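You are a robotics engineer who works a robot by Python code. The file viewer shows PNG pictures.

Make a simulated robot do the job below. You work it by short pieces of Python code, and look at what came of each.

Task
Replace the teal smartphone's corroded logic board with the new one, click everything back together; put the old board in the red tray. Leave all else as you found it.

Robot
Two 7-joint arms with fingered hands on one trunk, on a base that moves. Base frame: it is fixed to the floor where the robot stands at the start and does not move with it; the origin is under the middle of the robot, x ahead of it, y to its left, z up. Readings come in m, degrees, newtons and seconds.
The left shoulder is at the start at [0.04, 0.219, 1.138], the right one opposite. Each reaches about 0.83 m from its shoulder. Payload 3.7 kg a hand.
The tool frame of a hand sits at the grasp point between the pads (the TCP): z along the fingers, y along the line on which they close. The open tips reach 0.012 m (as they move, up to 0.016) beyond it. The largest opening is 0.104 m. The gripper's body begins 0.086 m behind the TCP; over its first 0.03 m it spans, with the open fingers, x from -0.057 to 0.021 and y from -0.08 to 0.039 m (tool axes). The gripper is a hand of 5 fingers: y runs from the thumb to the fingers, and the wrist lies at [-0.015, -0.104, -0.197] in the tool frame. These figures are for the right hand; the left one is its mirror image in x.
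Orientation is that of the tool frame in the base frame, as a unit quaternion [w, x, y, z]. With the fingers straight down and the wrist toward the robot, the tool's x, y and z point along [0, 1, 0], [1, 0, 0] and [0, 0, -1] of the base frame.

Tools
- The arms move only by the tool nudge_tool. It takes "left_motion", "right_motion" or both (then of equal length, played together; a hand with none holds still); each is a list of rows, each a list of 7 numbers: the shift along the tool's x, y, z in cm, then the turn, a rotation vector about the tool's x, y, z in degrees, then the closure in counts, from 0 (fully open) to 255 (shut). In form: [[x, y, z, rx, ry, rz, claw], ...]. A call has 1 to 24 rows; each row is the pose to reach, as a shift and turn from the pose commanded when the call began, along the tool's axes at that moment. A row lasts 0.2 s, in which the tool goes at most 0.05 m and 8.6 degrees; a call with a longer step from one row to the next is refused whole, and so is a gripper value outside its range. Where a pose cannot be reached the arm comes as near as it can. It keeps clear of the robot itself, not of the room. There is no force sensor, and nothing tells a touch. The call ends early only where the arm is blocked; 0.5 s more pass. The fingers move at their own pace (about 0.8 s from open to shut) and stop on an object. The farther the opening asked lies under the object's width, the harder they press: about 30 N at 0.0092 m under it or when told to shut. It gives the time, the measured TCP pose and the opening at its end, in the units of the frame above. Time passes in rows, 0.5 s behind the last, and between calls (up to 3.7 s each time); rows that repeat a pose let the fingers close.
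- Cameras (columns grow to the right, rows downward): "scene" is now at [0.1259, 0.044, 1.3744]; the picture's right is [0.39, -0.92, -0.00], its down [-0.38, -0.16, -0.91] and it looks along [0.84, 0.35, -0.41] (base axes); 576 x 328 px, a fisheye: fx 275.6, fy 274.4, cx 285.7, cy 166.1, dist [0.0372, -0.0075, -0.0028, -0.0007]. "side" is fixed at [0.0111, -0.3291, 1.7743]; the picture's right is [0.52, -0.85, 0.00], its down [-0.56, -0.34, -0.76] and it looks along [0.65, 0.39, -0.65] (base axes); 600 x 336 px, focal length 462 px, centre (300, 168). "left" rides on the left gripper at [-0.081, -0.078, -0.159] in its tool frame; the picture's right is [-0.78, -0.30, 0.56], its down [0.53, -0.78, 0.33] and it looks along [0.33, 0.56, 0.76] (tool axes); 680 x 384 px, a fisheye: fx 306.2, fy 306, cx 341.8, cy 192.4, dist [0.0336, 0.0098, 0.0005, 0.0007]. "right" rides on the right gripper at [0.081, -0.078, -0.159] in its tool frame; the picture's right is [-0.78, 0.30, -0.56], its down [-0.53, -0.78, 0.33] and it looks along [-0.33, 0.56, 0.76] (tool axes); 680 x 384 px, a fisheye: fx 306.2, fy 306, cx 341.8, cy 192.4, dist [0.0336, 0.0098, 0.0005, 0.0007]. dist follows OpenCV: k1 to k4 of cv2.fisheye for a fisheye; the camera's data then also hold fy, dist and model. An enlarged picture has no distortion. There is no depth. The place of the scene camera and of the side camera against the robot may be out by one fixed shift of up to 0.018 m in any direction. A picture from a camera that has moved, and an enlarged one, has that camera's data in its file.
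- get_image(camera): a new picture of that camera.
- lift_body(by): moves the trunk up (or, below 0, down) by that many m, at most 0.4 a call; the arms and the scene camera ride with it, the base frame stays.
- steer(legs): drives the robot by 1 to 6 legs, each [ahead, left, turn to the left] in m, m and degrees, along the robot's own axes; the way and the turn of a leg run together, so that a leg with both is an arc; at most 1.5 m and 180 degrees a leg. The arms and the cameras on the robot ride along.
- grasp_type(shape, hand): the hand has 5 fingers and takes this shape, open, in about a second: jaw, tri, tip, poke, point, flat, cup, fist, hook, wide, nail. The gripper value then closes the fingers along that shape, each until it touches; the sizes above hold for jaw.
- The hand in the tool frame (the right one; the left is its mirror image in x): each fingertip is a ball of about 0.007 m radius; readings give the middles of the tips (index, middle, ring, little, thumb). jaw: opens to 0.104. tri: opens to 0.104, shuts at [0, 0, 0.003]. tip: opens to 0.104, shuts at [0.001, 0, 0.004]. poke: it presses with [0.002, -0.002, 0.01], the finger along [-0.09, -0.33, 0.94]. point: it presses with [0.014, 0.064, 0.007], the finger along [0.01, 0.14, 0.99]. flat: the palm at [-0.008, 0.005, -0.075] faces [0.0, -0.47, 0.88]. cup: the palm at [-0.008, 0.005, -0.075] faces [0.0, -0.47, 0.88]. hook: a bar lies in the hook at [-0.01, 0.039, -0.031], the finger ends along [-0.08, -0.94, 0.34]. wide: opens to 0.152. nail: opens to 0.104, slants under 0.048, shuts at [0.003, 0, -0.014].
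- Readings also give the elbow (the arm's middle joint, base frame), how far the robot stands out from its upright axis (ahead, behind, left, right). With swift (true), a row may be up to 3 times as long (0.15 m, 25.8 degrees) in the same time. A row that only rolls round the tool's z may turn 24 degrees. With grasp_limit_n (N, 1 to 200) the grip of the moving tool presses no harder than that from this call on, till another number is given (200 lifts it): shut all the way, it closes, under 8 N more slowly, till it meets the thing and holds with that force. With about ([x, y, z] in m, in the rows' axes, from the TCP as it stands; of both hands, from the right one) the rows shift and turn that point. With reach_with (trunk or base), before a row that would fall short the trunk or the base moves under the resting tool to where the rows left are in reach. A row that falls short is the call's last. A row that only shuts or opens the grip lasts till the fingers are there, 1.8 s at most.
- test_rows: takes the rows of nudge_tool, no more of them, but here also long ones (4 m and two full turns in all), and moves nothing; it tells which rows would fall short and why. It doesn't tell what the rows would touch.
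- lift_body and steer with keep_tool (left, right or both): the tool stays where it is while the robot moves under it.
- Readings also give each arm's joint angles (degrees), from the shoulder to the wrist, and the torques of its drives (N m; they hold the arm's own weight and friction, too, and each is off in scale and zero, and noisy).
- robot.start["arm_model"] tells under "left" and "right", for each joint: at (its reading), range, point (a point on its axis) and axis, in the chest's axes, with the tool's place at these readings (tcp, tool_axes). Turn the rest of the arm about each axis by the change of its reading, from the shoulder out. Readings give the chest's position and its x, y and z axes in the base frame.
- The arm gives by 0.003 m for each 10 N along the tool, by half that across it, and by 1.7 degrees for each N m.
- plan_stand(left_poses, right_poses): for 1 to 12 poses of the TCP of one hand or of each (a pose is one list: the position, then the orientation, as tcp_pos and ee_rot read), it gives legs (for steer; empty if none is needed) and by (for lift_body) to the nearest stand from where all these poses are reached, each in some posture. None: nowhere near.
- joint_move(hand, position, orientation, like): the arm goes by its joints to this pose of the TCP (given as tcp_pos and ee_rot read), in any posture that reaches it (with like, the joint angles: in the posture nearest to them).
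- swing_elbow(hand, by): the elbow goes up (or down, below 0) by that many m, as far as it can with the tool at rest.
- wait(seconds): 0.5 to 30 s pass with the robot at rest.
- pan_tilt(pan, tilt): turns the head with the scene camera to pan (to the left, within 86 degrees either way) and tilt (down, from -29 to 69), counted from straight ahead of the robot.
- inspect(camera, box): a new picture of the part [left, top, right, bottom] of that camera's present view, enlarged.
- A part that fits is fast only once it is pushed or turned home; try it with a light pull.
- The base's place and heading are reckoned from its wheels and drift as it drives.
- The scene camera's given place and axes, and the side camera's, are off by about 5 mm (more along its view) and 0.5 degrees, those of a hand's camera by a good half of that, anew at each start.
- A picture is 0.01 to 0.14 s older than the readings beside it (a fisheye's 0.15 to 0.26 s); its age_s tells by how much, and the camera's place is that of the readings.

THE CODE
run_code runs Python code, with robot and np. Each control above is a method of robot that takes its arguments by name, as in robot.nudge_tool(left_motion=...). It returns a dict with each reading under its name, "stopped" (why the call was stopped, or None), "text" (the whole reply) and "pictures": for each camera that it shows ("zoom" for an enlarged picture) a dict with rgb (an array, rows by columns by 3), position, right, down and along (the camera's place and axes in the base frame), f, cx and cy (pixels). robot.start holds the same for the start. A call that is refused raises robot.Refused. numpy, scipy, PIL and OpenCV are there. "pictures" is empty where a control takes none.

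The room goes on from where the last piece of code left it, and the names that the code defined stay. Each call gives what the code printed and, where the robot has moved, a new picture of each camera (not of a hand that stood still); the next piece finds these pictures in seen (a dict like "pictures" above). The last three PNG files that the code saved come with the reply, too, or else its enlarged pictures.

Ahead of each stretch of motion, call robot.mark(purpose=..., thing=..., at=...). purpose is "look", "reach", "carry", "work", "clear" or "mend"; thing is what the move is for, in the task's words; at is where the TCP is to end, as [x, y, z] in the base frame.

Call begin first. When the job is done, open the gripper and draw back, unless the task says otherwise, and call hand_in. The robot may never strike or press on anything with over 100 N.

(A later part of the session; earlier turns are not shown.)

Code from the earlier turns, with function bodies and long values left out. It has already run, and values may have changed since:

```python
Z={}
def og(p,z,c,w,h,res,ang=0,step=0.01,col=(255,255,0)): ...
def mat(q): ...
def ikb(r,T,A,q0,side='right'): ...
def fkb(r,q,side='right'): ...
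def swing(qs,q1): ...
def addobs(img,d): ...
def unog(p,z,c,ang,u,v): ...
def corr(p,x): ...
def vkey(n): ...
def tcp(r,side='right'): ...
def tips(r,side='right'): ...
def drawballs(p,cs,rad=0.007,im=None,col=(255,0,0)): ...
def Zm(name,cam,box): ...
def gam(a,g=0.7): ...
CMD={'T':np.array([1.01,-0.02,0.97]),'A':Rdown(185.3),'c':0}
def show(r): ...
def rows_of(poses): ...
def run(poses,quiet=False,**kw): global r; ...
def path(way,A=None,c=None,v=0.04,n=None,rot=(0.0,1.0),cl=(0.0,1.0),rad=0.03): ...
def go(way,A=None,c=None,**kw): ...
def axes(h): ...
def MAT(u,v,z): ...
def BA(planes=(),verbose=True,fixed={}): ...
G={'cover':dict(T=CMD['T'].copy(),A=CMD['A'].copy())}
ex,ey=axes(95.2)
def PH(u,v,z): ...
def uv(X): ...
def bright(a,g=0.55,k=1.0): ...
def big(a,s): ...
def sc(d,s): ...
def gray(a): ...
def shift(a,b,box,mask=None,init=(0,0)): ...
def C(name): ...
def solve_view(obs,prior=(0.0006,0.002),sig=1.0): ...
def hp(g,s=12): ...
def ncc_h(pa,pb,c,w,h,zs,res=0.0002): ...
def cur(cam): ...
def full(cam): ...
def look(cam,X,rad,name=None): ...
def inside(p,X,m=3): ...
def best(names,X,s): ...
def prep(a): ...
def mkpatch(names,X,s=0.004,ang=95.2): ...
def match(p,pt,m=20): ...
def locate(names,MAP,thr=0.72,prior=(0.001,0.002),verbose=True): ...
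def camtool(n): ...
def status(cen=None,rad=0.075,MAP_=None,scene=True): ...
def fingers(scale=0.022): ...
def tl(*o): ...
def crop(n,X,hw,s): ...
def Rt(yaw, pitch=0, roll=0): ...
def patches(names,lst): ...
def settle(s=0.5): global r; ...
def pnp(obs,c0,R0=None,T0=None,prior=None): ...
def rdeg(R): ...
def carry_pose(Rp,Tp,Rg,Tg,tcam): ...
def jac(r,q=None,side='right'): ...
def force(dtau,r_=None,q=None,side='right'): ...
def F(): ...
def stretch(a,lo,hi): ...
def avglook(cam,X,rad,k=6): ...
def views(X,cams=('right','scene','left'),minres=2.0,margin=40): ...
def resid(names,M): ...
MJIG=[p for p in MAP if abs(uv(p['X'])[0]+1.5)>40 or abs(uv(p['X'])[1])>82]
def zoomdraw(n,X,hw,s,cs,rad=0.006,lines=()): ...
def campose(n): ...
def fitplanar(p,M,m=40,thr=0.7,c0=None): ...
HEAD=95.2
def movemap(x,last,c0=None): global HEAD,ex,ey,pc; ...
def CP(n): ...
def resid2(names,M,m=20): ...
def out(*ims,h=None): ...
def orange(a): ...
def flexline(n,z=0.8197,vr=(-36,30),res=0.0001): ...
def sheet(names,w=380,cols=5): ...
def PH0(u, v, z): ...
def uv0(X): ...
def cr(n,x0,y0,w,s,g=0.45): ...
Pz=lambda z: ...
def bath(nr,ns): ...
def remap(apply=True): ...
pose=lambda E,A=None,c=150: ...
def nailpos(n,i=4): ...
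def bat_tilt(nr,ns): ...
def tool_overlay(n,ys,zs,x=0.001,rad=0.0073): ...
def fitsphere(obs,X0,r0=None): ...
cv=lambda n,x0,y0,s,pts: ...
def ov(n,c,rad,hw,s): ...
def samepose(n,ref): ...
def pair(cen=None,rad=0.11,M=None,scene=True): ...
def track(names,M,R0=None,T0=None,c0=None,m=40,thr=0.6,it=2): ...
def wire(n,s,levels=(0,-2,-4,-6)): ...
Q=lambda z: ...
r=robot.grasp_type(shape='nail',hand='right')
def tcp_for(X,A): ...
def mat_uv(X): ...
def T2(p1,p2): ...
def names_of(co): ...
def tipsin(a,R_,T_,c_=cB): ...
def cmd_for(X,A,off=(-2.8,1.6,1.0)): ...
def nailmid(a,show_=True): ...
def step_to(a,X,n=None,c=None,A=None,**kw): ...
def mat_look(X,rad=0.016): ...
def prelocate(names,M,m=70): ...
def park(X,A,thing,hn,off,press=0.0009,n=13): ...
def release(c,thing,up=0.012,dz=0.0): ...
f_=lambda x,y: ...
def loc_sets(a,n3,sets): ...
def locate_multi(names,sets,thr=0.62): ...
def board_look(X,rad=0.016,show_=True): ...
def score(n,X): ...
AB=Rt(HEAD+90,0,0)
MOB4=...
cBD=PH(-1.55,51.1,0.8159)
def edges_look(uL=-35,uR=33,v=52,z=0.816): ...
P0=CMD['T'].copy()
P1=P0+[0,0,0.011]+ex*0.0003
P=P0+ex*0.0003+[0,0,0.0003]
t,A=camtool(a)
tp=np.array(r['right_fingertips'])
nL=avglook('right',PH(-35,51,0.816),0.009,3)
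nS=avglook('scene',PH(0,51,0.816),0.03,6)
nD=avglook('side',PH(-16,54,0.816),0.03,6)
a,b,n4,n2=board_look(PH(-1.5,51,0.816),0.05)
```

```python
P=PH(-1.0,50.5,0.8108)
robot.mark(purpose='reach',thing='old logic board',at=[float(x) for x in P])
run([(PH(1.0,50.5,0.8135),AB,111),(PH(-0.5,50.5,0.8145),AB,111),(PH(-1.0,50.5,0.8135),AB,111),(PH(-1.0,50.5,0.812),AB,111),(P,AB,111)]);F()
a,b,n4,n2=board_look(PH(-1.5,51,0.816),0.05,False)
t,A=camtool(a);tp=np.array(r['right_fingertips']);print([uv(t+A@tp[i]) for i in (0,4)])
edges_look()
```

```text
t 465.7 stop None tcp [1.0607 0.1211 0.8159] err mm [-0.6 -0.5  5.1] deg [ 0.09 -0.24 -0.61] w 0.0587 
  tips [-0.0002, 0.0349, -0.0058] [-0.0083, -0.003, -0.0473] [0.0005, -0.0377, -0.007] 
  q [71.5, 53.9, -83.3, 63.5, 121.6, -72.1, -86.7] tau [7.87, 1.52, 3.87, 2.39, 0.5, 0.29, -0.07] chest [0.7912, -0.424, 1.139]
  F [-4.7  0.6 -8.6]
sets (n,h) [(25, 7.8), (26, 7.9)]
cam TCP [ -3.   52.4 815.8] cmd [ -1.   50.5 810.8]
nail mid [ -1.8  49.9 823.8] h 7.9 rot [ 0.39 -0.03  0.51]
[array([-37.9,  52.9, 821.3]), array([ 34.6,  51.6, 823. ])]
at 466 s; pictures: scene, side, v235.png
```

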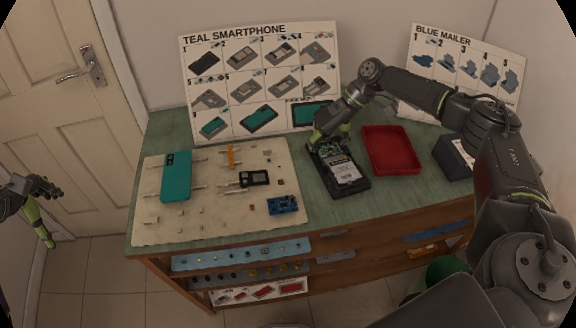

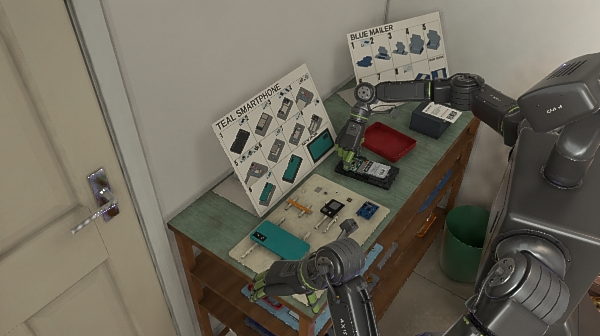

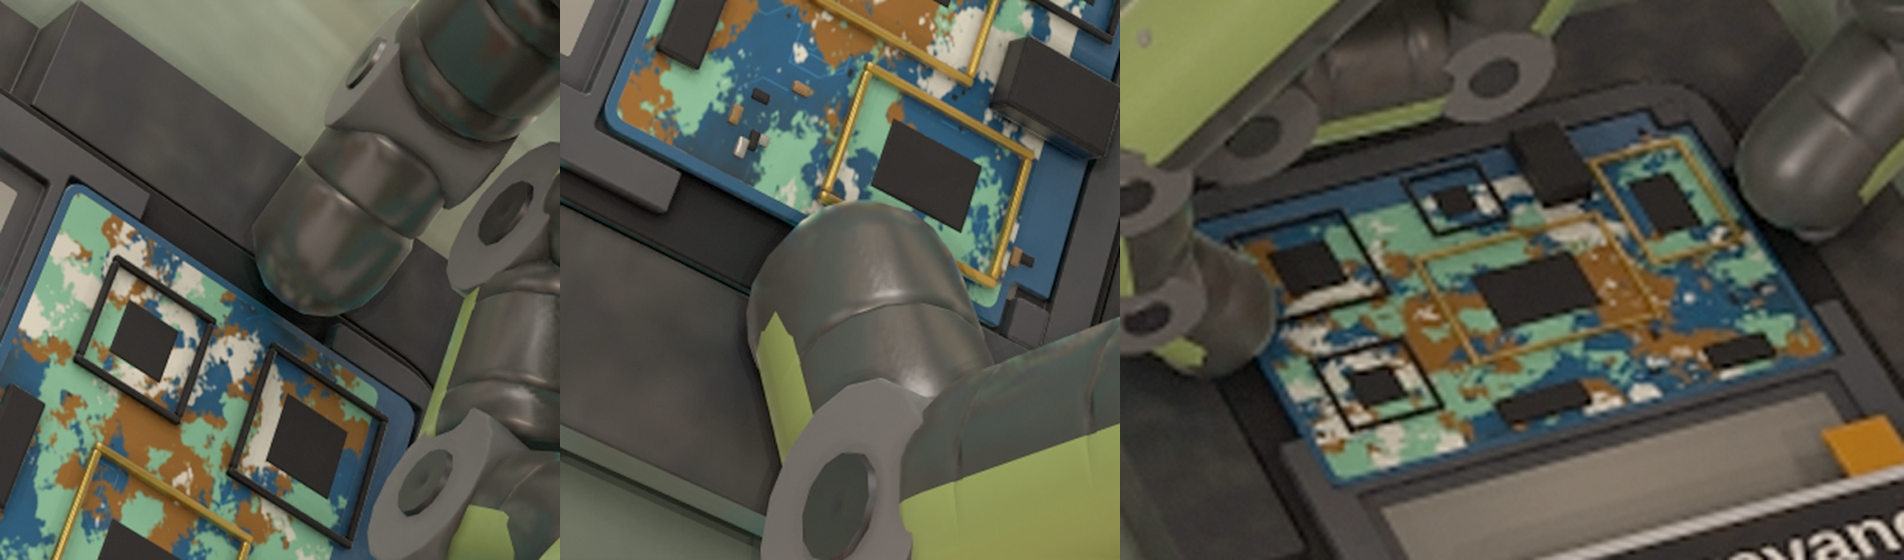

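```python
print(G['bat_ok']);print(G['bat5'])
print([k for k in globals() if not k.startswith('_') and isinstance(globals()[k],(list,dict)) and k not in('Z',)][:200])
n1=avglook('scene',PH(34,51,0.818),0.03);n2=avglook('scene',PH(-37,52,0.818),0.03);n3=avglook('side',PH(34,51,0.818),0.04)
out(big(gam(Z[n1]['rgb'])[208:368,208:368],4),big(gam(Z[n2]['rgb'])[208:368,208:368],4),big(gam(Z[n3]['rgb'])[200:400,200:400],3),h=640)
```

```text
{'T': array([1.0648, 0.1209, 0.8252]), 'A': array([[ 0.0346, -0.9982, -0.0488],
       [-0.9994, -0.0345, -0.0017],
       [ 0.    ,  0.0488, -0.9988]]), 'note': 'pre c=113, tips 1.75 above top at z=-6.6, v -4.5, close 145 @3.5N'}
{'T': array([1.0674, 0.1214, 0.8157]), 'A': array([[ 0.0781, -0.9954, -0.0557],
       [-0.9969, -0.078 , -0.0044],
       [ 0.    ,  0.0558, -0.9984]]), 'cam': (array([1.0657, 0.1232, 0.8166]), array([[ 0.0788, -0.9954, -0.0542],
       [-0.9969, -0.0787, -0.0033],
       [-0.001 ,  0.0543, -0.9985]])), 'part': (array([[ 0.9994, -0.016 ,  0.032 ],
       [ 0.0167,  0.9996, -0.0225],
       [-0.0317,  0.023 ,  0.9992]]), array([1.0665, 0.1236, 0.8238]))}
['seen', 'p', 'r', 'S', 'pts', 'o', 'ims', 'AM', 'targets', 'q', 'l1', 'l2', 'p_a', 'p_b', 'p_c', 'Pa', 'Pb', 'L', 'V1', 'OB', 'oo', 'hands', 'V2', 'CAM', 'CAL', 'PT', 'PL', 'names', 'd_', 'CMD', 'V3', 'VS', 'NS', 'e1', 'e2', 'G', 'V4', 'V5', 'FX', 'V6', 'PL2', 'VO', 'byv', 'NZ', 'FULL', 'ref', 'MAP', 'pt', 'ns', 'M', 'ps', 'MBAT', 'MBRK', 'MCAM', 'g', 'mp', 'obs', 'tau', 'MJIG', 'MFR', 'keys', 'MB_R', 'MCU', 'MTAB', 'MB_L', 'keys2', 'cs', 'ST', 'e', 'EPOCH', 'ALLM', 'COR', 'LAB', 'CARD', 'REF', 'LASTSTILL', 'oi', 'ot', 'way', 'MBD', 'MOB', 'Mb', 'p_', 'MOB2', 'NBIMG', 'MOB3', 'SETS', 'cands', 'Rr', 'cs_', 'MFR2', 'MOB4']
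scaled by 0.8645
at 466 s; pictures: v236.png
```

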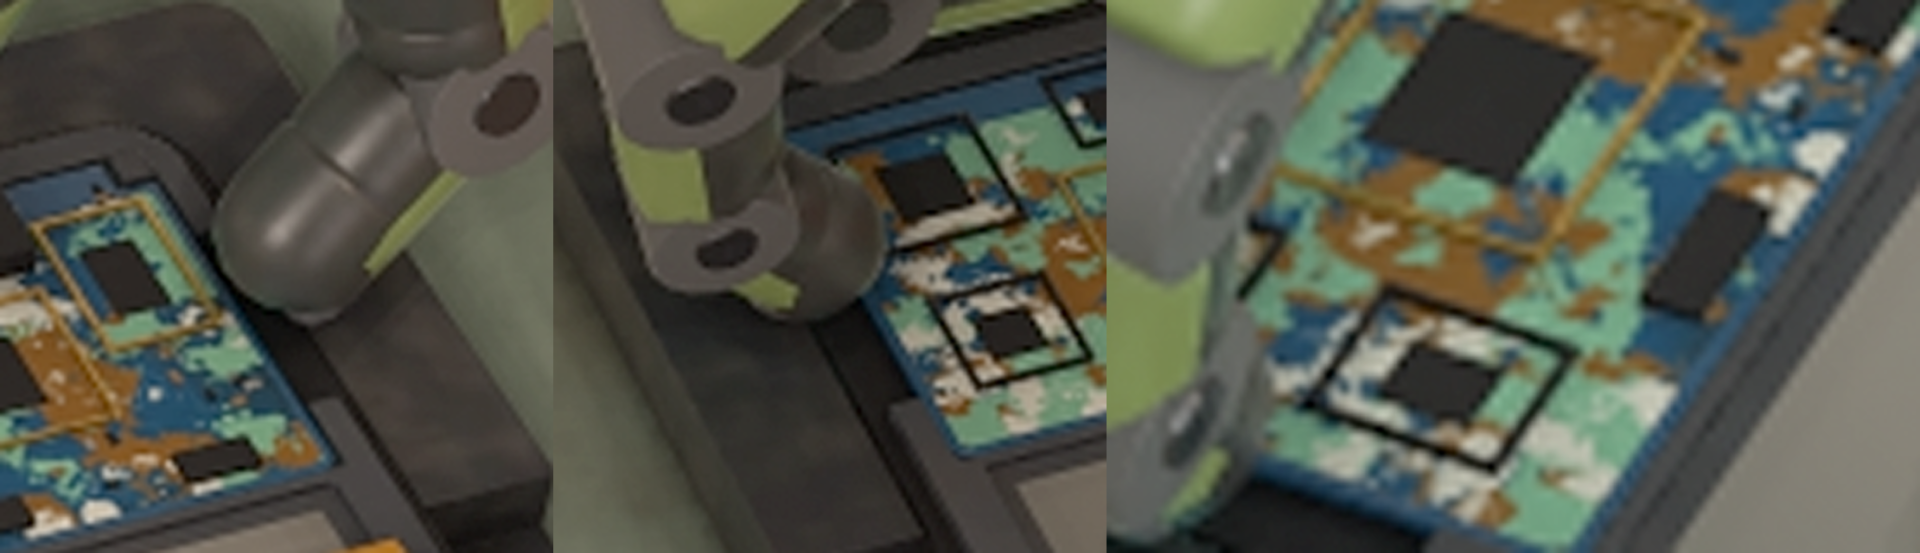

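```python
P=CMD['T'].copy()
robot.mark(purpose='reach',thing='old logic board',at=[float(x) for x in P])
run([(P,AB,122),(P,AB,134),(P,AB,146),(P,AB,152),(P,AB,152)],grasp_limit_n=3.5);F()
a,b,n4,n2=board_look(PH(-1.5,51,0.816),0.05,False)
t,A=camtool(a);tp=np.array(r['right_fingertips']);print([uv(t+A@tp[i]) for i in (0,4)])
R_,T_=track([a,b],MOB4,None,None,cBD)
edges_look()
```

```text
t 466.9 stop None tcp [1.0595 0.1215 0.8131] err mm [-1.8 -0.1  2.3] deg [ 0.08  0.08 -0.37] w 0.0577 
  tips [-0.0001, 0.0333, -0.0076] [-0.0095, -0.0035, -0.0546] [0.0001, -0.0358, -0.0083] 
  q [71.3, 53.9, -83.2, 63.4, 121.9, -72.1, -86.9] tau [8.51, 3.1, 4.29, 1.7, 0.3, 0.14, -0.07] chest [0.7909, -0.4235, 1.139]
  F [-2.4  0.1 -6.3]
sets (n,h) [(28, 7.1), (26, 7.0)]
cam TCP [ -4.1  52.6 814.9] cmd [ -1.   50.5 810.8]
nail mid [ -2.9  50.1 822.9] h 7.0 rot [ 0.04 -0.08  0.46]
[array([-37.5,  53. , 822.5]), array([ 31.6,  52.2, 823.3])]
track 50 obs; centre [ -1.6  50.9 816.1] moved [-0.1 -0.2  0.2] rot [-0.2  0.2  0. ] res 0.2
at 467 s; pictures: scene, side, v237.png
```

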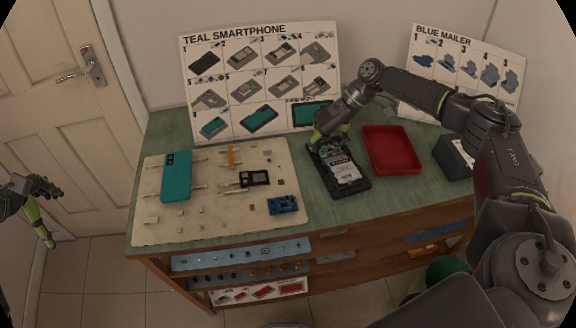

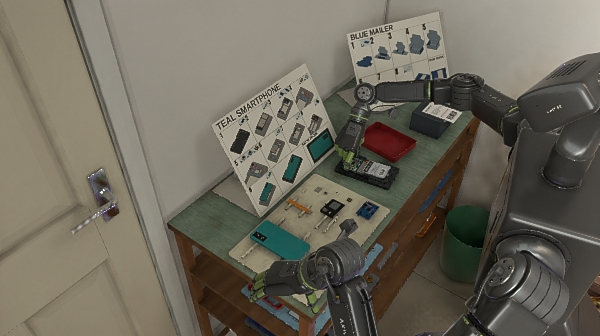

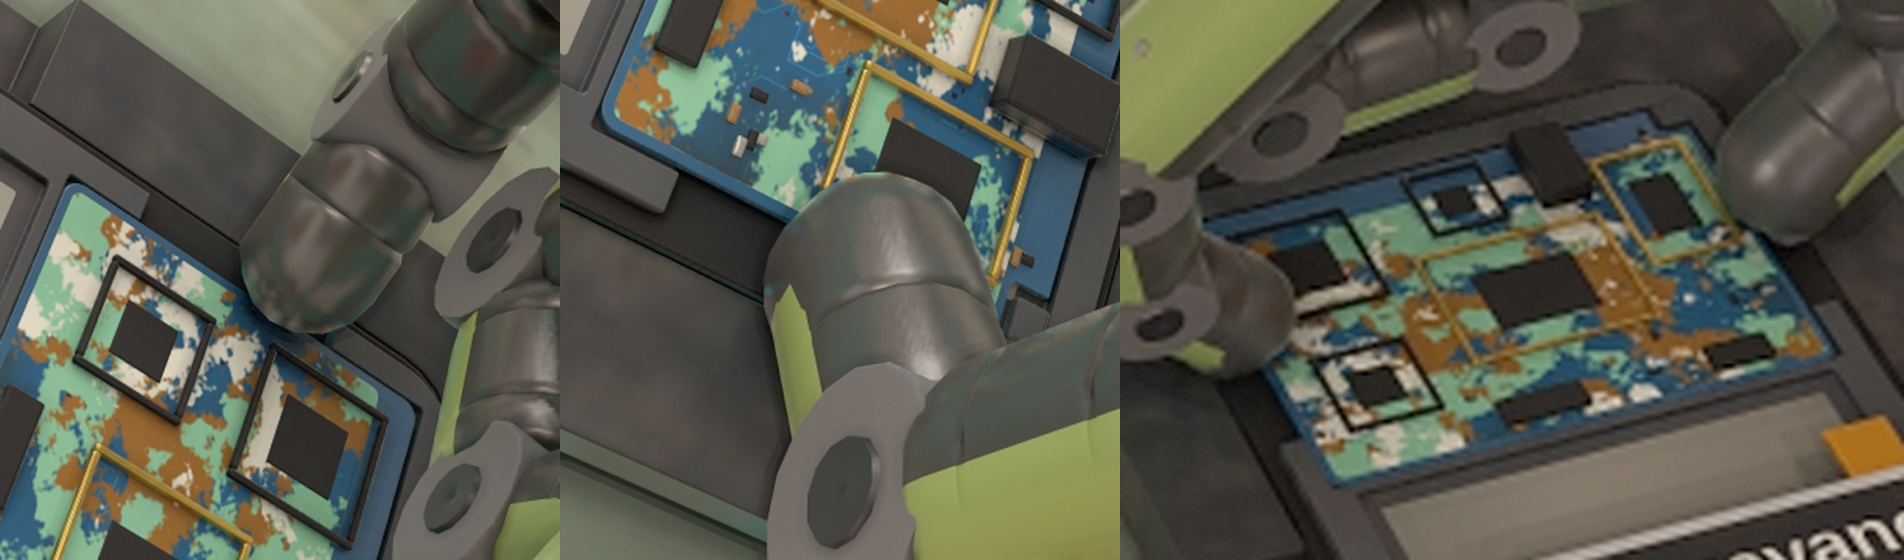

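```python
P=PH(-0.3,50.0,0.822)
robot.mark(purpose='work',thing='old logic board',at=[float(x) for x in P])
run([(PH(-0.8,50.3,0.8122),AB,152),(PH(-0.5,50.1,0.8135),AB,152),(PH(-0.3,50,0.8148),AB,152),(PH(-0.3,50,0.8162),AB,152),(PH(-0.3,50,0.818),AB,152),(PH(-0.3,50,0.820),AB,152),(P,AB,152)]);F()
a=look('right',PH(0,30,0.82),0.10);locate([a],MJIG,0.62);b=look('scene',PH(0,30,0.82),0.085);locate([b],MJIG,0.6)
t,A=camtool(a);tp=np.array(r['right_fingertips']);print(uv(t),[uv(t+A@tp[i]) for i in (0,4)])
R_,T_=track([a,b],MOB4,None,cBD+[0,0,0.002],cBD)
edges_look()
```

```text
t 468.5 stop None tcp [1.0602 0.1184 0.8202] err mm [-1.8 -2.7 -1.8] deg [-0.09  0.24 -0.28] w 0.0552 
  tips [-0.0003, 0.0309, -0.008] [-0.0095, -0.0035, -0.0546] [0.0001, -0.0341, -0.0098] 
  q [71.8, 54.5, -82.8, 64.3, 121.8, -72.8, -86.3] tau [11.8, 3.14, 6.48, 1.46, 0.84, -0.09, -0.02] chest [0.7909, -0.4232, 1.1398]
  F [-1.3 -0.5  1. ]
locate right 26 patches; offset [ 0.9   1.09  0.18 -0.38 -0.58  0.63] median res 0.52
locate scene 13 patches; offset [-1.79 -0.89  2.43  0.46  0.    1.62] median res 0.26
[ -2.9  51.2 821.1] [array([-33.8,  51.7, 829.2]), array([ 31.2,  51. , 830.9])]
track 50 obs; centre [ -2.1  50.8 820.8] moved [-0.6 -0.3  4.9] rot [-0.2 -8.  -0. ] res 0.2
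at 475 s; pictures: scene, right, side, v238.png
```

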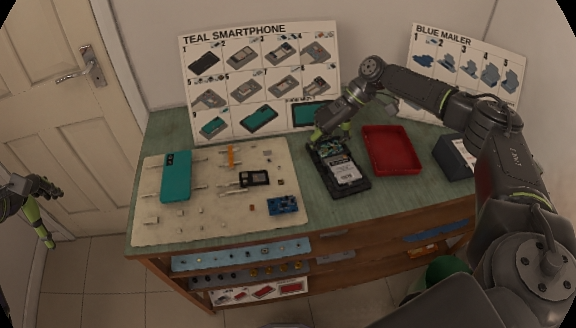

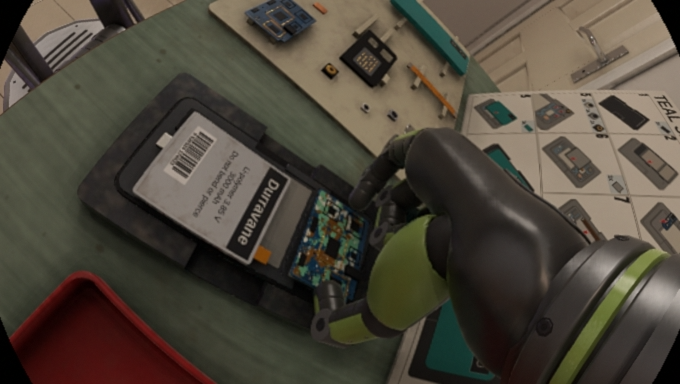

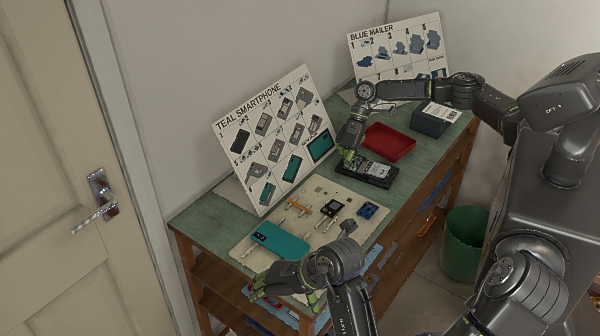

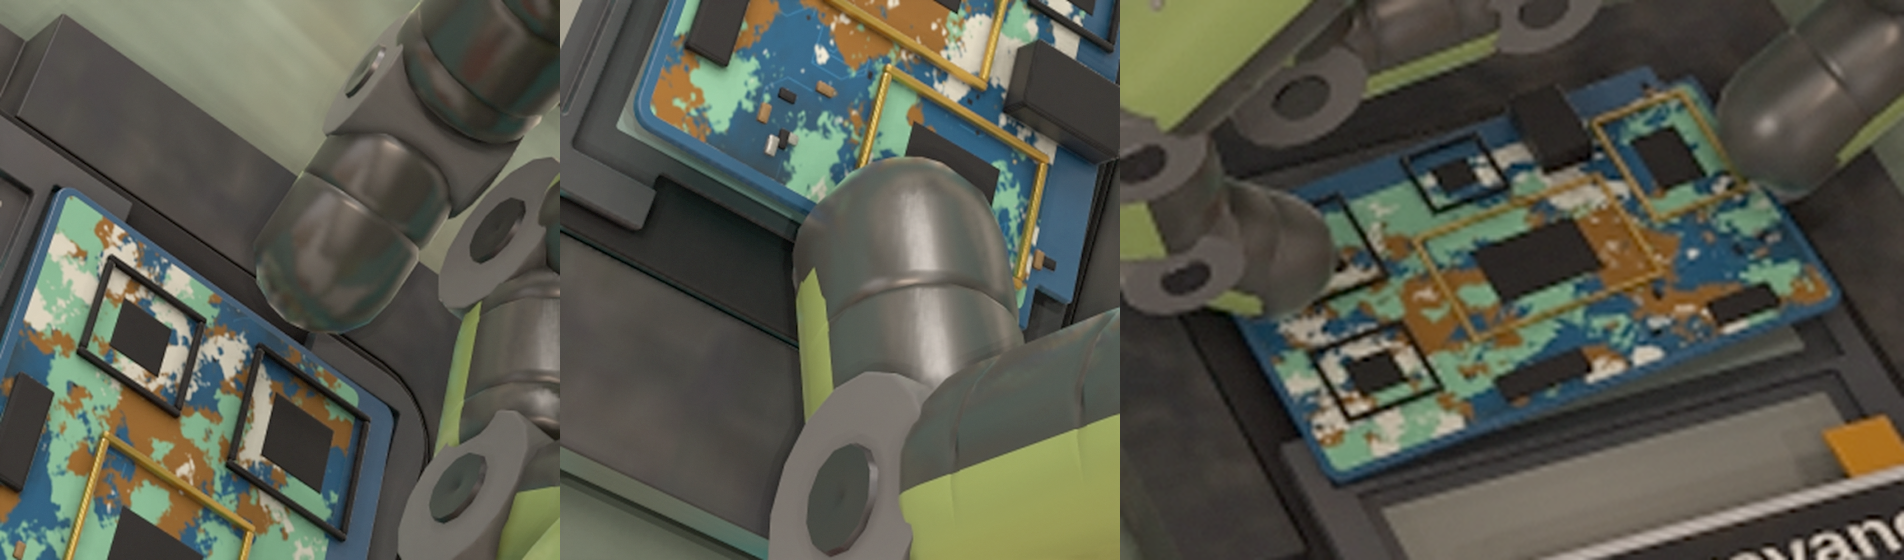

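```python
rr=robot.get_image(camera='right');print(rr['text'][:1500])
a=look('right',PH(0,30,0.82),0.10);locate([a],MJIG,0.62);b=look('scene',PH(0,30,0.82),0.085);locate([b],MJIG,0.6)
R_,T_=track([a,b],MOB4,R_,T_,cBD)
n1=avglook('scene',PH(31,51,0.824),0.03);n2=avglook('scene',PH(-34,52,0.82),0.03);n3=avglook('side',PH(0,51,0.82),0.05)
out(big(gam(Z[n1]['rgb'])[208:368,208:368],4),big(gam(Z[n2]['rgb'])[208:368,208:368],4),gam(Z[n3]['rgb']),h=640)
```

```text
taken
locate right 26 patches; offset [ 1.18  0.8  -0.03 -1.07 -0.49  0.15] median res 0.42
locate scene 13 patches; offset [-1.49 -0.69  2.94  0.76 -0.42  1.62] median res 0.27
track 49 obs; centre [ -2.3  51.  821.1] moved [-0.8 -0.1  5.2] rot [-1.9 -7.5 -0. ] res 0.2
scaled by 0.7927
at 491 s; pictures: v239.png
```

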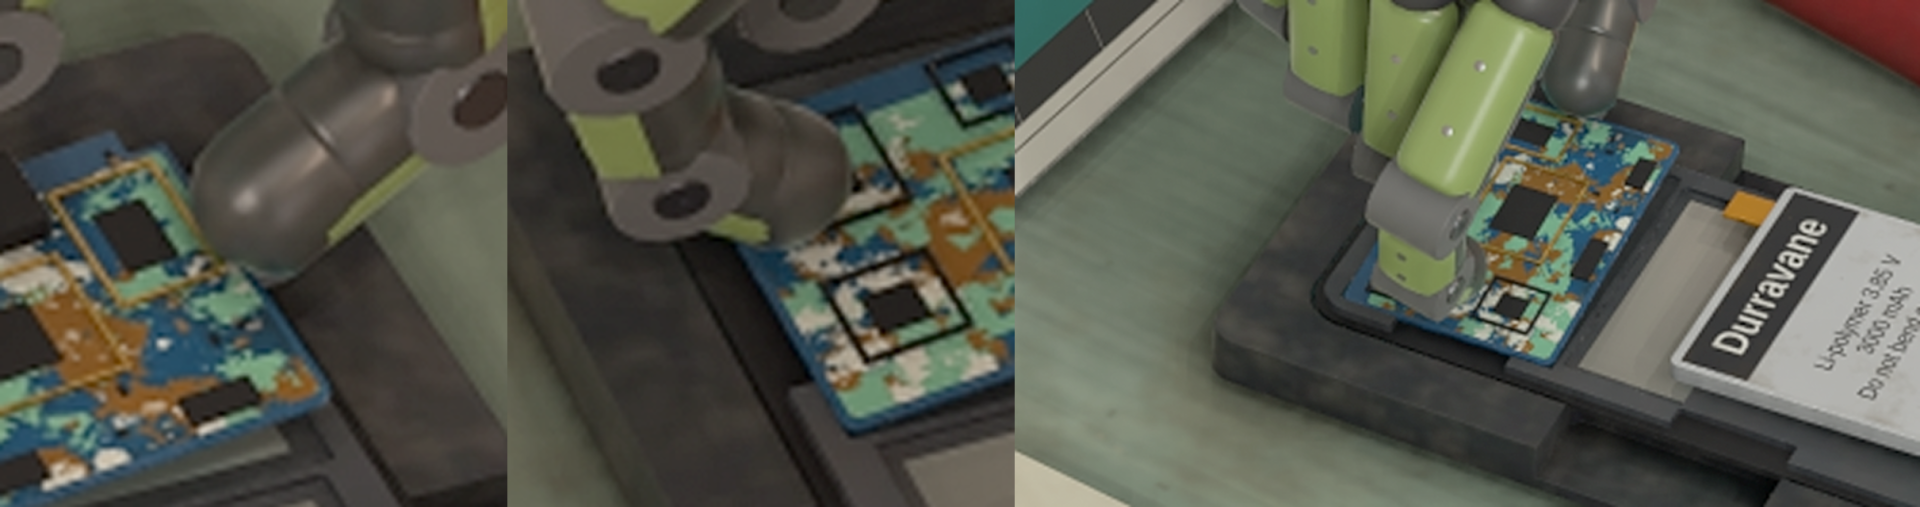

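```python
print(rr.keys());print({k:v for k,v in rr.items() if k not in('pictures',)})
t,A=camtool(a);print(uv(t))
edges_look(z=0.82)
```

```text
dict_keys(['stopped', 'text', 'taken', 'pictures'])
{'stopped': None, 'text': 'taken', 'taken': ''}
[ -3.2  51.4 821.5]
at 494 s; pictures: v240.png
```

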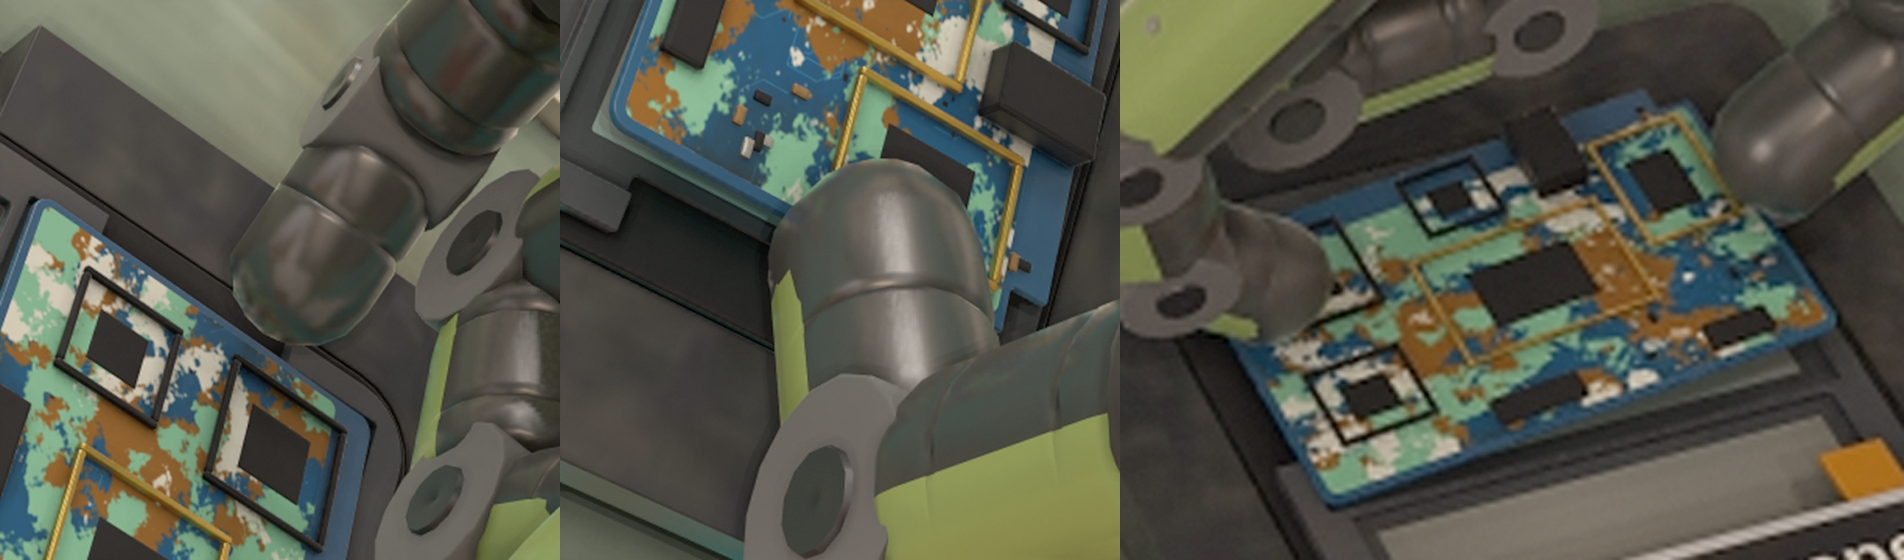

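```python
AB2=Rt(HEAD+90,1.5)
P=PH(0.2,50,0.8118)
robot.mark(purpose='mend',thing='old logic board',at=[float(x) for x in P])
run([(PH(-0.3,50,0.8195),AB,152),(PH(-0.5,50,0.8175),Rt(HEAD+90,0.5),152),(PH(-0.5,50,0.8165),Rt(HEAD+90,1.0),113),(PH(0,50,0.8145),AB2,113),(PH(0.2,50,0.8128),AB2,113),(P,AB2,113)]);F()
def oldlook(T0=None,R0=None):
    a=look('right',PH(0,30,0.82),0.10);locate([a],MJIG,0.62,verbose=False);b=look('scene',PH(0,30,0.82),0.085);locate([b],MJIG,0.6,verbose=False)
    t,A=camtool(a);tp=np.array(r['right_fingertips']);print(uv(t),[uv(t+A@tp[i]) for i in (0,4)])
    return (a,b)+track([a,b],MOB4,R0,cBD if T0 is None else T0,cBD)
a,b,R_,T_=oldlook(cBD+[0,0,0.001])
edges_look()
```

```text
t 496.5 stop None tcp [1.0596 0.1203 0.8156] err mm [-2.9 -0.9  3.8] deg [ 0.04 -0.04 -0.04] w 0.0577 
  tips [0.0, 0.0359, -0.0073] [-0.0094, -0.0042, -0.0468] [0.0, -0.0359, -0.0087] 
  q [73.0, 53.7, -85.6, 64.0, 121.4, -71.6, -86.2] tau [9.39, 3.6, 4.06, -0.52, -0.4, 0.2, -0.15] chest [0.7902, -0.4249, 1.1399]
  F [ 1.5  1.  -5.9]
[ -4.4  52.5 815.8] [array([-40.5,  52.6, 822.1]), array([ 31.2,  52.5, 825.6])]
track 49 obs; centre [  0.8  51.1 817.1] moved [2.3 0.  1.2] rot [-0.1 -0.3  0.5] res 0.2
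at 496 s; pictures: scene, right, side, v241.png
```

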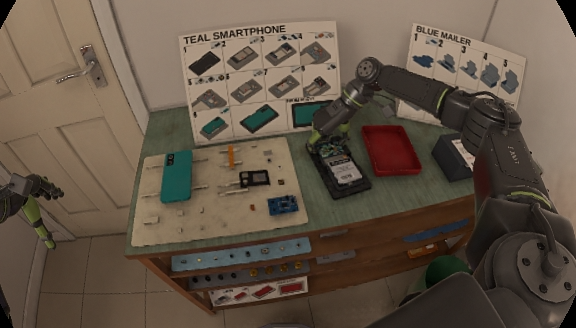

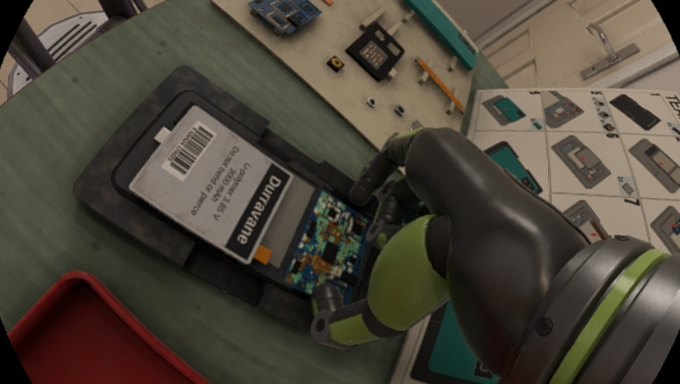

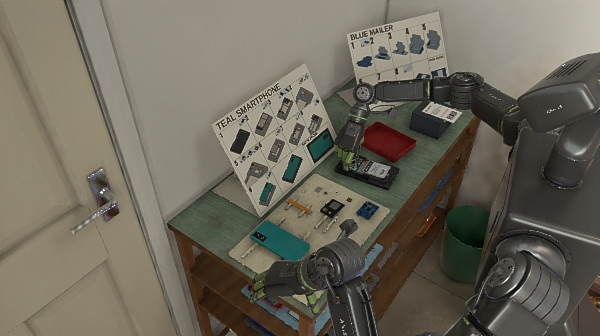

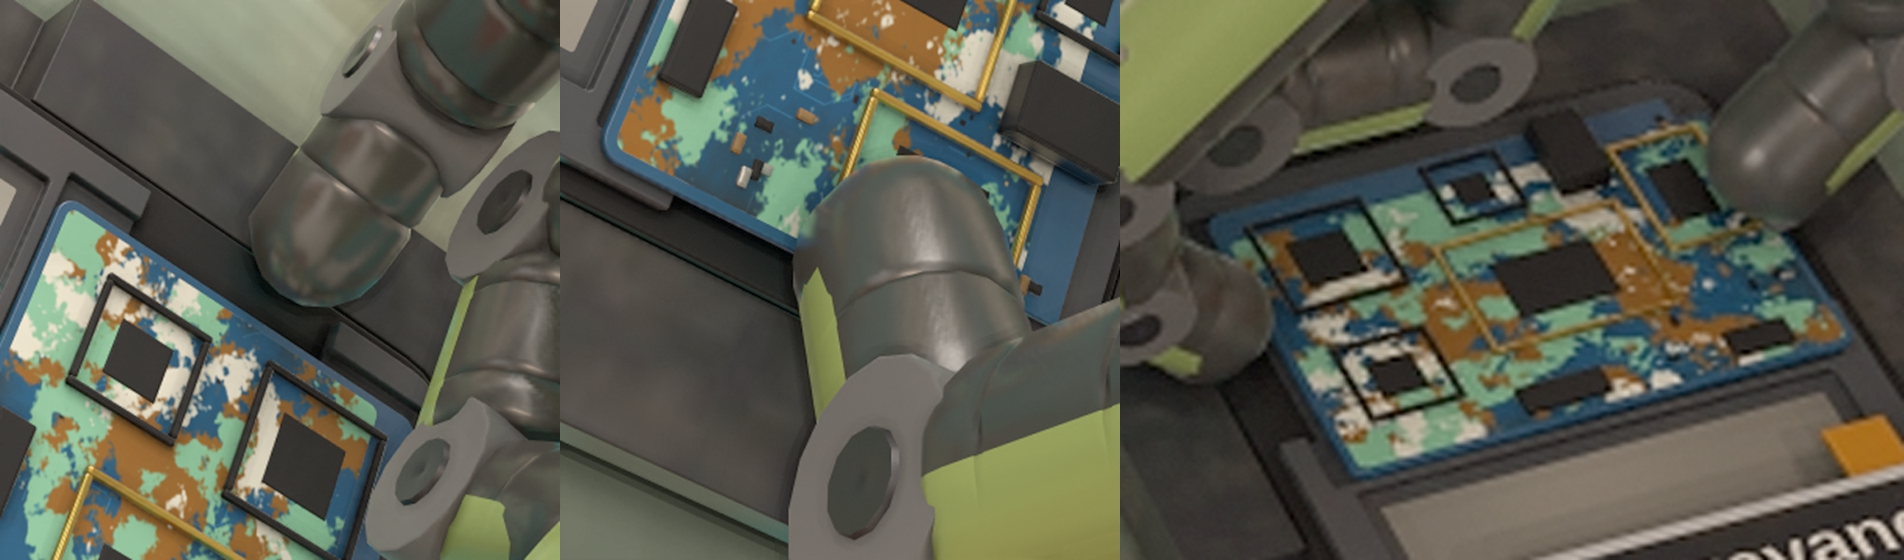

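```python
AB2=Rt(HEAD+90,1.0)
P=PH(4.0,49.5,0.8122)
robot.mark(purpose='mend',thing='old logic board',at=[float(x) for x in P])
run([(PH(0.2,50,0.816),AB2,113),(PH(0.8,50,0.820),AB2,113),(PH(3.2,49.6,0.8205),AB2,106),(PH(4,49.5,0.8185),AB2,106),(PH(4,49.5,0.8155),AB2,106),(PH(4,49.5,0.8133),AB2,106),(P,AB2,106)]);F()
a,b,R_,T_=oldlook(T_,R_)
edges_look()
```

```text
t 498.2 stop None tcp [1.0644 0.1196 0.8163] err mm [-2.  -1.3  4.1] deg [-0.04  0.51 -0.04] w 0.0605 
  tips [-0.0002, 0.0371, -0.0049] [-0.0094, -0.0042, -0.0468] [0.0006, -0.0382, -0.0047] 
  q [72.3, 54.1, -84.5, 63.3, 122.2, -72.5, -87.5] tau [8.75, 3.76, 4.34, 0.15, -0.34, 0.41, -0.15] chest [0.7907, -0.4249, 1.1399]
  F [ 0.6  1.6 -6.7]
[  0.6  51.  816.5] [array([-36.6,  51.3, 821. ]), array([ 38.7,  50.4, 821.7])]
track 51 obs; centre [  1.6  51.  816.9] moved [ 3.1 -0.1  1. ] rot [-0.1 -1.   0.3] res 0.2
at 498 s; pictures: scene, right, side, v242.png
```

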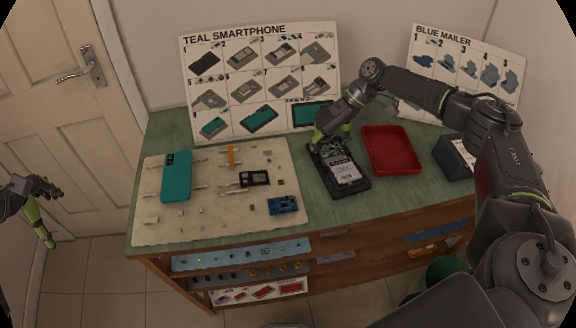

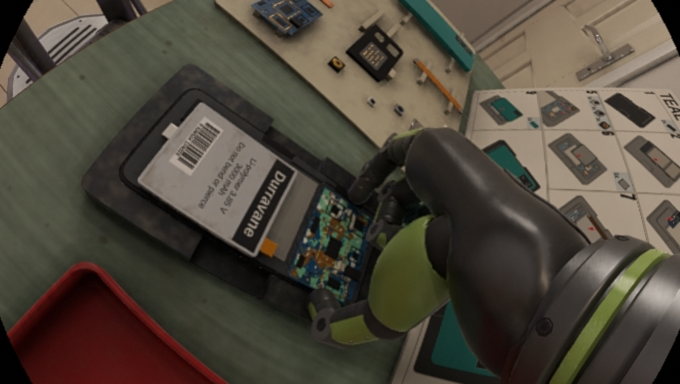

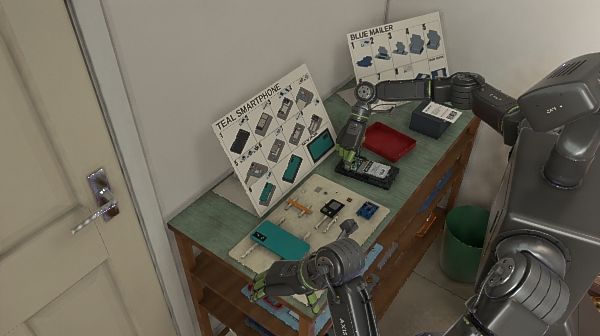

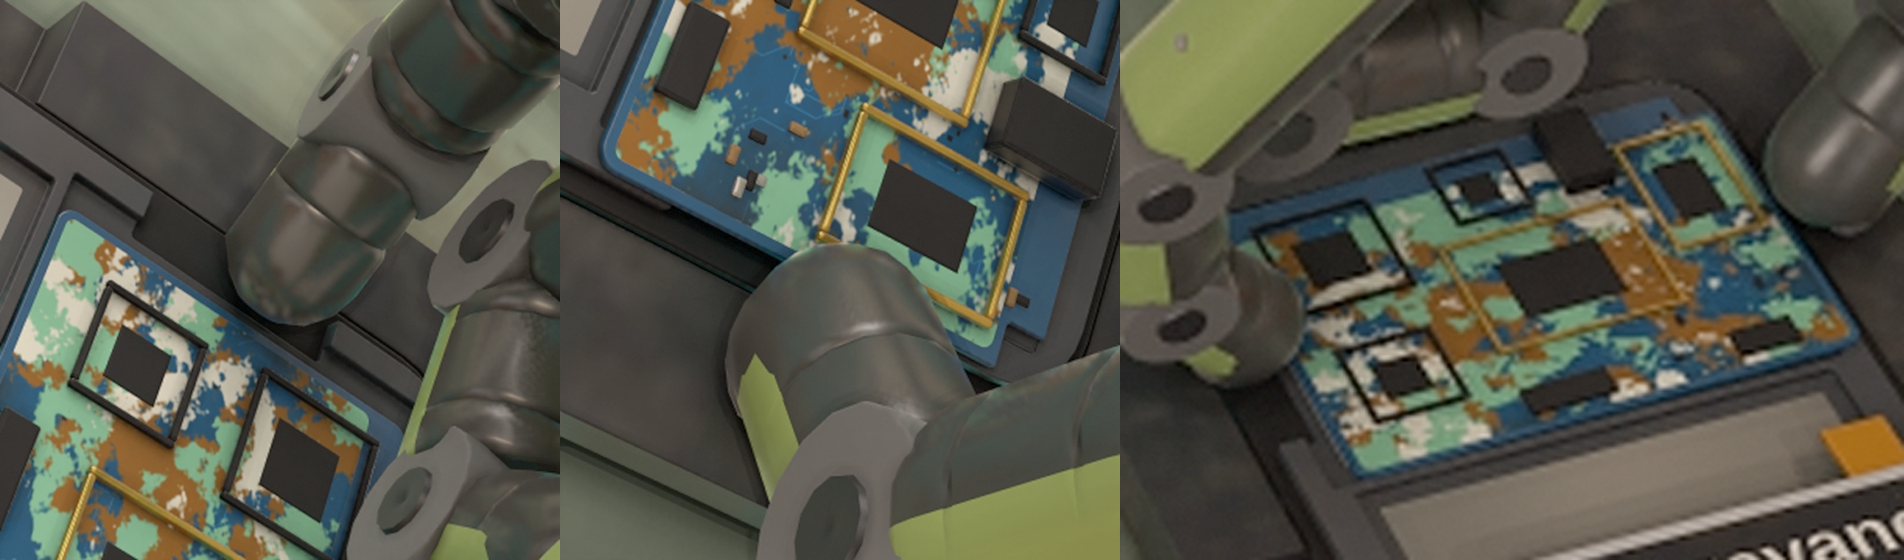

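```python
P0=CMD['T'].copy();P=PH(4.2,49.5,0.8112)
robot.mark(purpose='reach',thing='old logic board',at=[float(x) for x in P])
run([(P0,AB2,118),(P,AB2,132),(P,AB2,146),(P,AB2,152),(P,AB2,152)],grasp_limit_n=3.5);F()
a,b,R_,T_=oldlook(T_,R_)
edges_look()
```

```text
t 499.8 stop None tcp [1.0637 0.1197 0.815 ] err mm [-2.9 -1.2  3.8] deg [-0.13  0.59 -0.04] w 0.0595 
  tips [0.0001, 0.0354, -0.0045] [-0.0098, -0.0042, -0.0531] [0.0003, -0.0359, -0.0064] 
  q [72.2, 54.0, -84.5, 63.1, 122.3, -72.5, -87.5] tau [9.14, 3.53, 4.02, 0.06, -0.44, 0.36, -0.14] chest [0.7906, -0.4247, 1.1399]
  F [ 1.   1.4 -6.8]
[  0.1  51.2 816.1] [array([-35.3,  51.2, 820.2]), array([ 35.9,  50.9, 822.8])]
track 50 obs; centre [  0.6  51.1 816.9] moved [2.1 0.  1. ] rot [-0.1 -1.  -0.1] res 0.2
at 500 s; pictures: scene, side, v243.png
```

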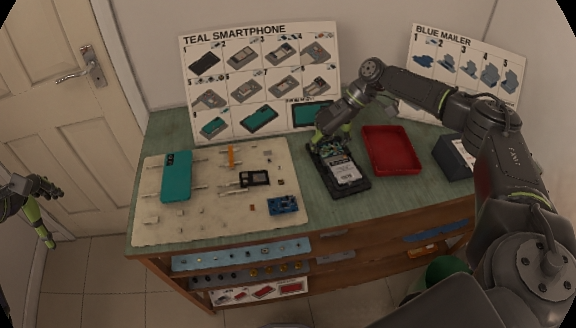

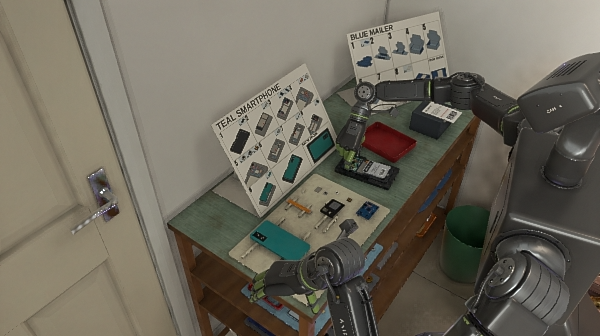

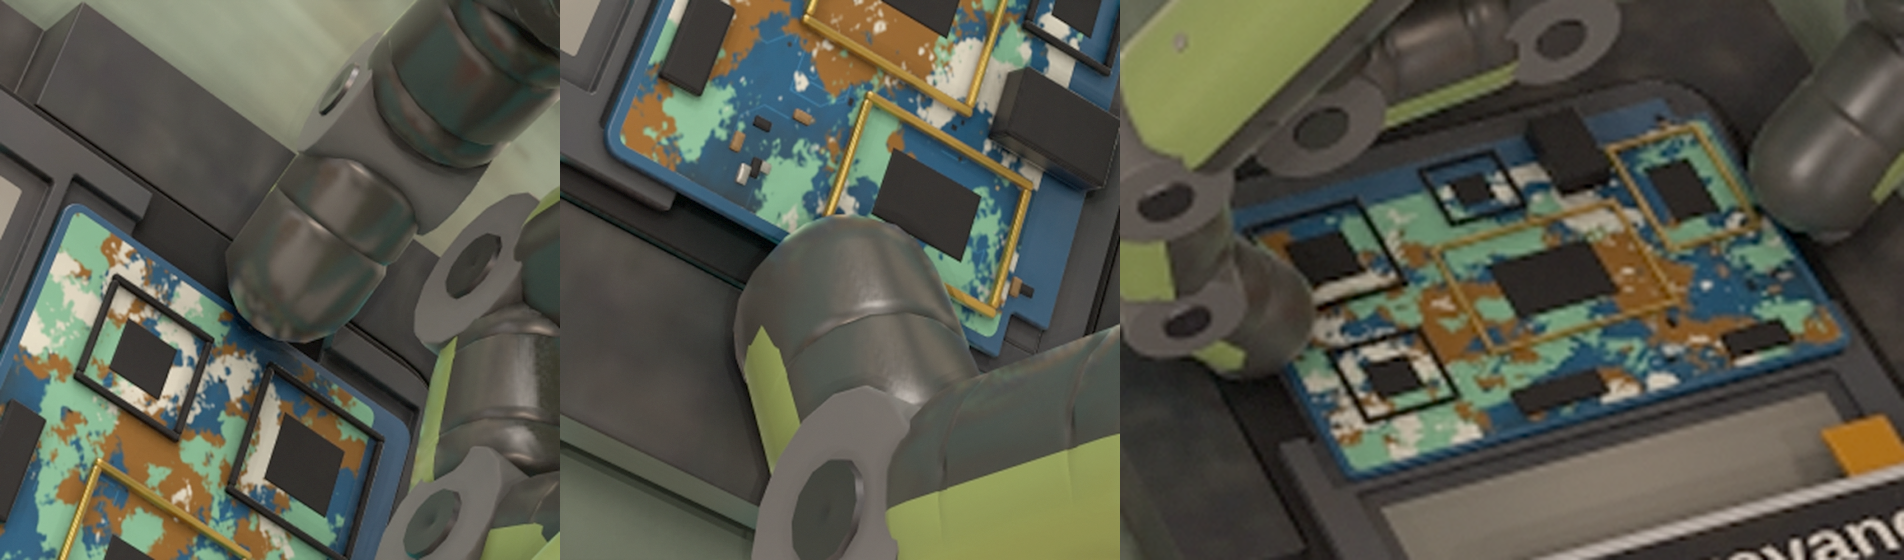

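```python
P=PH(3.8,49.5,0.8135)
robot.mark(purpose='reach',thing='old logic board',at=[float(x) for x in P])
run([(CMD['T'],AB2,160),(CMD['T'],AB2,160),(PH(4.0,49.5,0.8123),AB2,160),(P,AB2,160)],grasp_limit_n=5);F()
a,b,R_,T_=oldlook(T_,R_)
edges_look()
```

```text
t 501.0 stop None tcp [1.0645 0.121  0.8159] err mm [-1.7  0.1  2.4] deg [-0.36  0.34 -0.21] w 0.0579 
  tips [0.0004, 0.0353, -0.0074] [-0.0092, -0.0029, -0.0553] [0.0014, -0.0363, -0.0068] 
  q [72.2, 54.1, -84.5, 63.2, 122.1, -72.4, -87.3] tau [11.41, 3.35, 5.62, 0.73, 0.14, -0.05, -0.04] chest [0.7914, -0.4218, 1.1392]
  F [ 1.  -0.2 -1. ]
[  0.7  51.6 814.7] [array([-34.7,  51.3, 821.6]), array([ 36.9,  50.1, 822. ])]
track 49 obs; centre [  0.8  51.1 816.9] moved [2.3 0.  1. ] rot [-0.1 -1.1 -0.1] res 0.2
at 501 s; pictures: scene, side, v244.png
```

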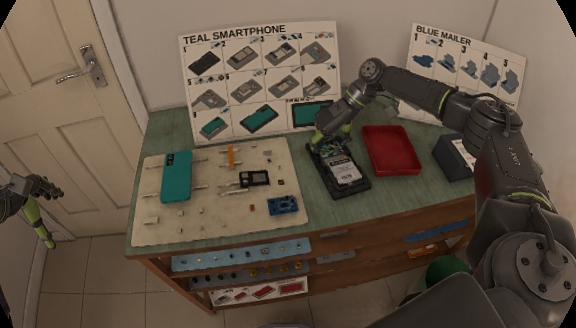

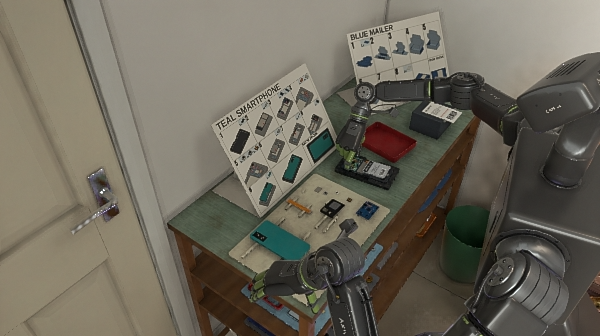

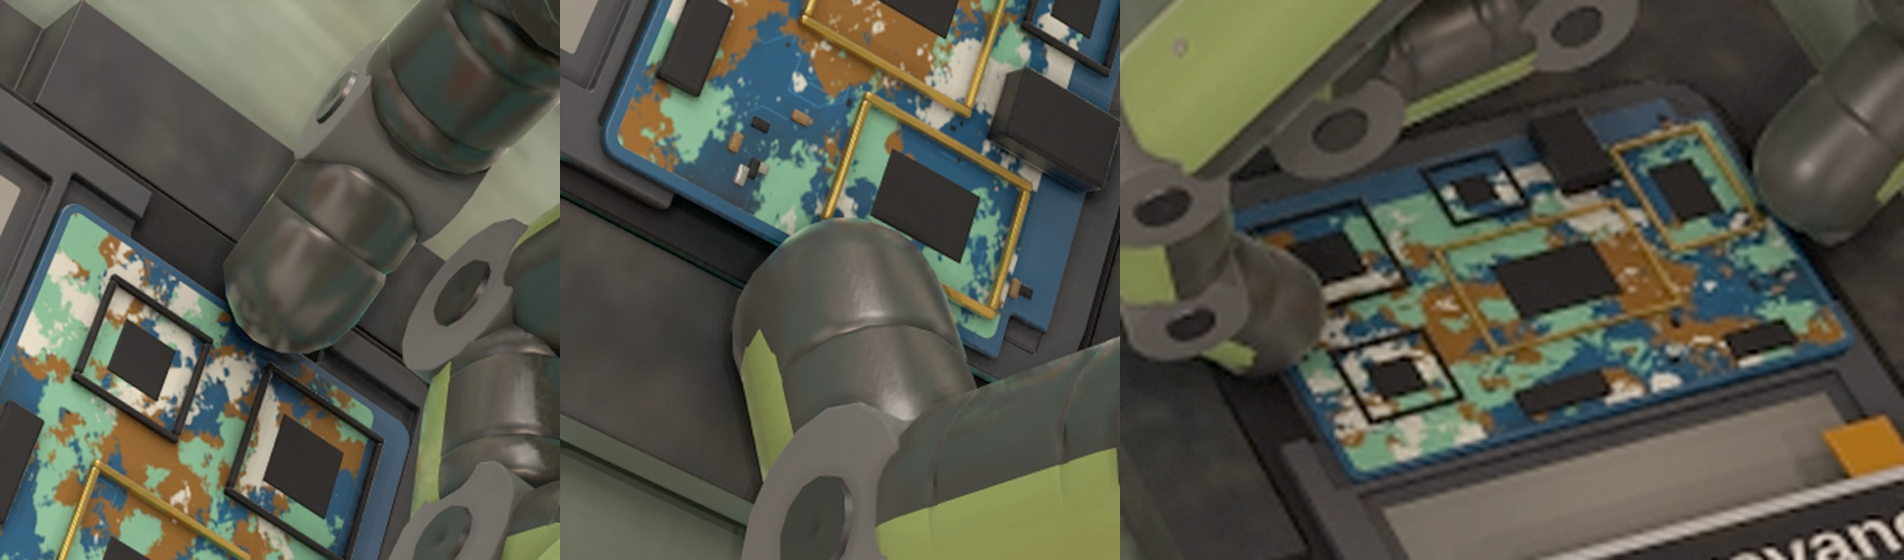

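```python
P=PH(3.8,49.5,0.826)
robot.mark(purpose='carry',thing='old logic board',at=[float(x) for x in P])
run([(PH(3.8,49.5,z),AB2,160) for z in (0.8143,0.8151,0.8159,0.8167,0.8176,0.8188,0.8205,0.823,0.826)]);F()
a,b,R_,T_=oldlook(T_+[0,0,0.008],R_)
edges_look(z=0.824)
```

```text
t 503.3 stop None tcp [1.0644 0.1198 0.8257] err mm [-1.8 -1.1 -0.3] deg [-0.36  0.18 -0.04] w 0.0406 
  tips [0.0017, 0.0256, -0.0135] [-0.0088, -0.0042, -0.0479] [0.0009, -0.0278, -0.0145] 
  q [73.2, 54.7, -84.2, 64.5, 121.6, -73.2, -86.1] tau [12.22, 4.16, 6.39, 1.1, 0.49, -0.1, 0.02] chest [0.7916, -0.4216, 1.1392]
  F [ 0.7 -0.5  1.5]
[  1.1  50.8 824.4] [array([-24.7,  49.2, 837.5]), array([ 28.7,  50. , 839.3])]
track 25 obs; centre [ -0.8  51.3 815.9] moved [0.7 0.2 0. ] rot [-0.  -0.9  0.2] res 0.1
at 503 s; pictures: scene, right, side, v245.png
```

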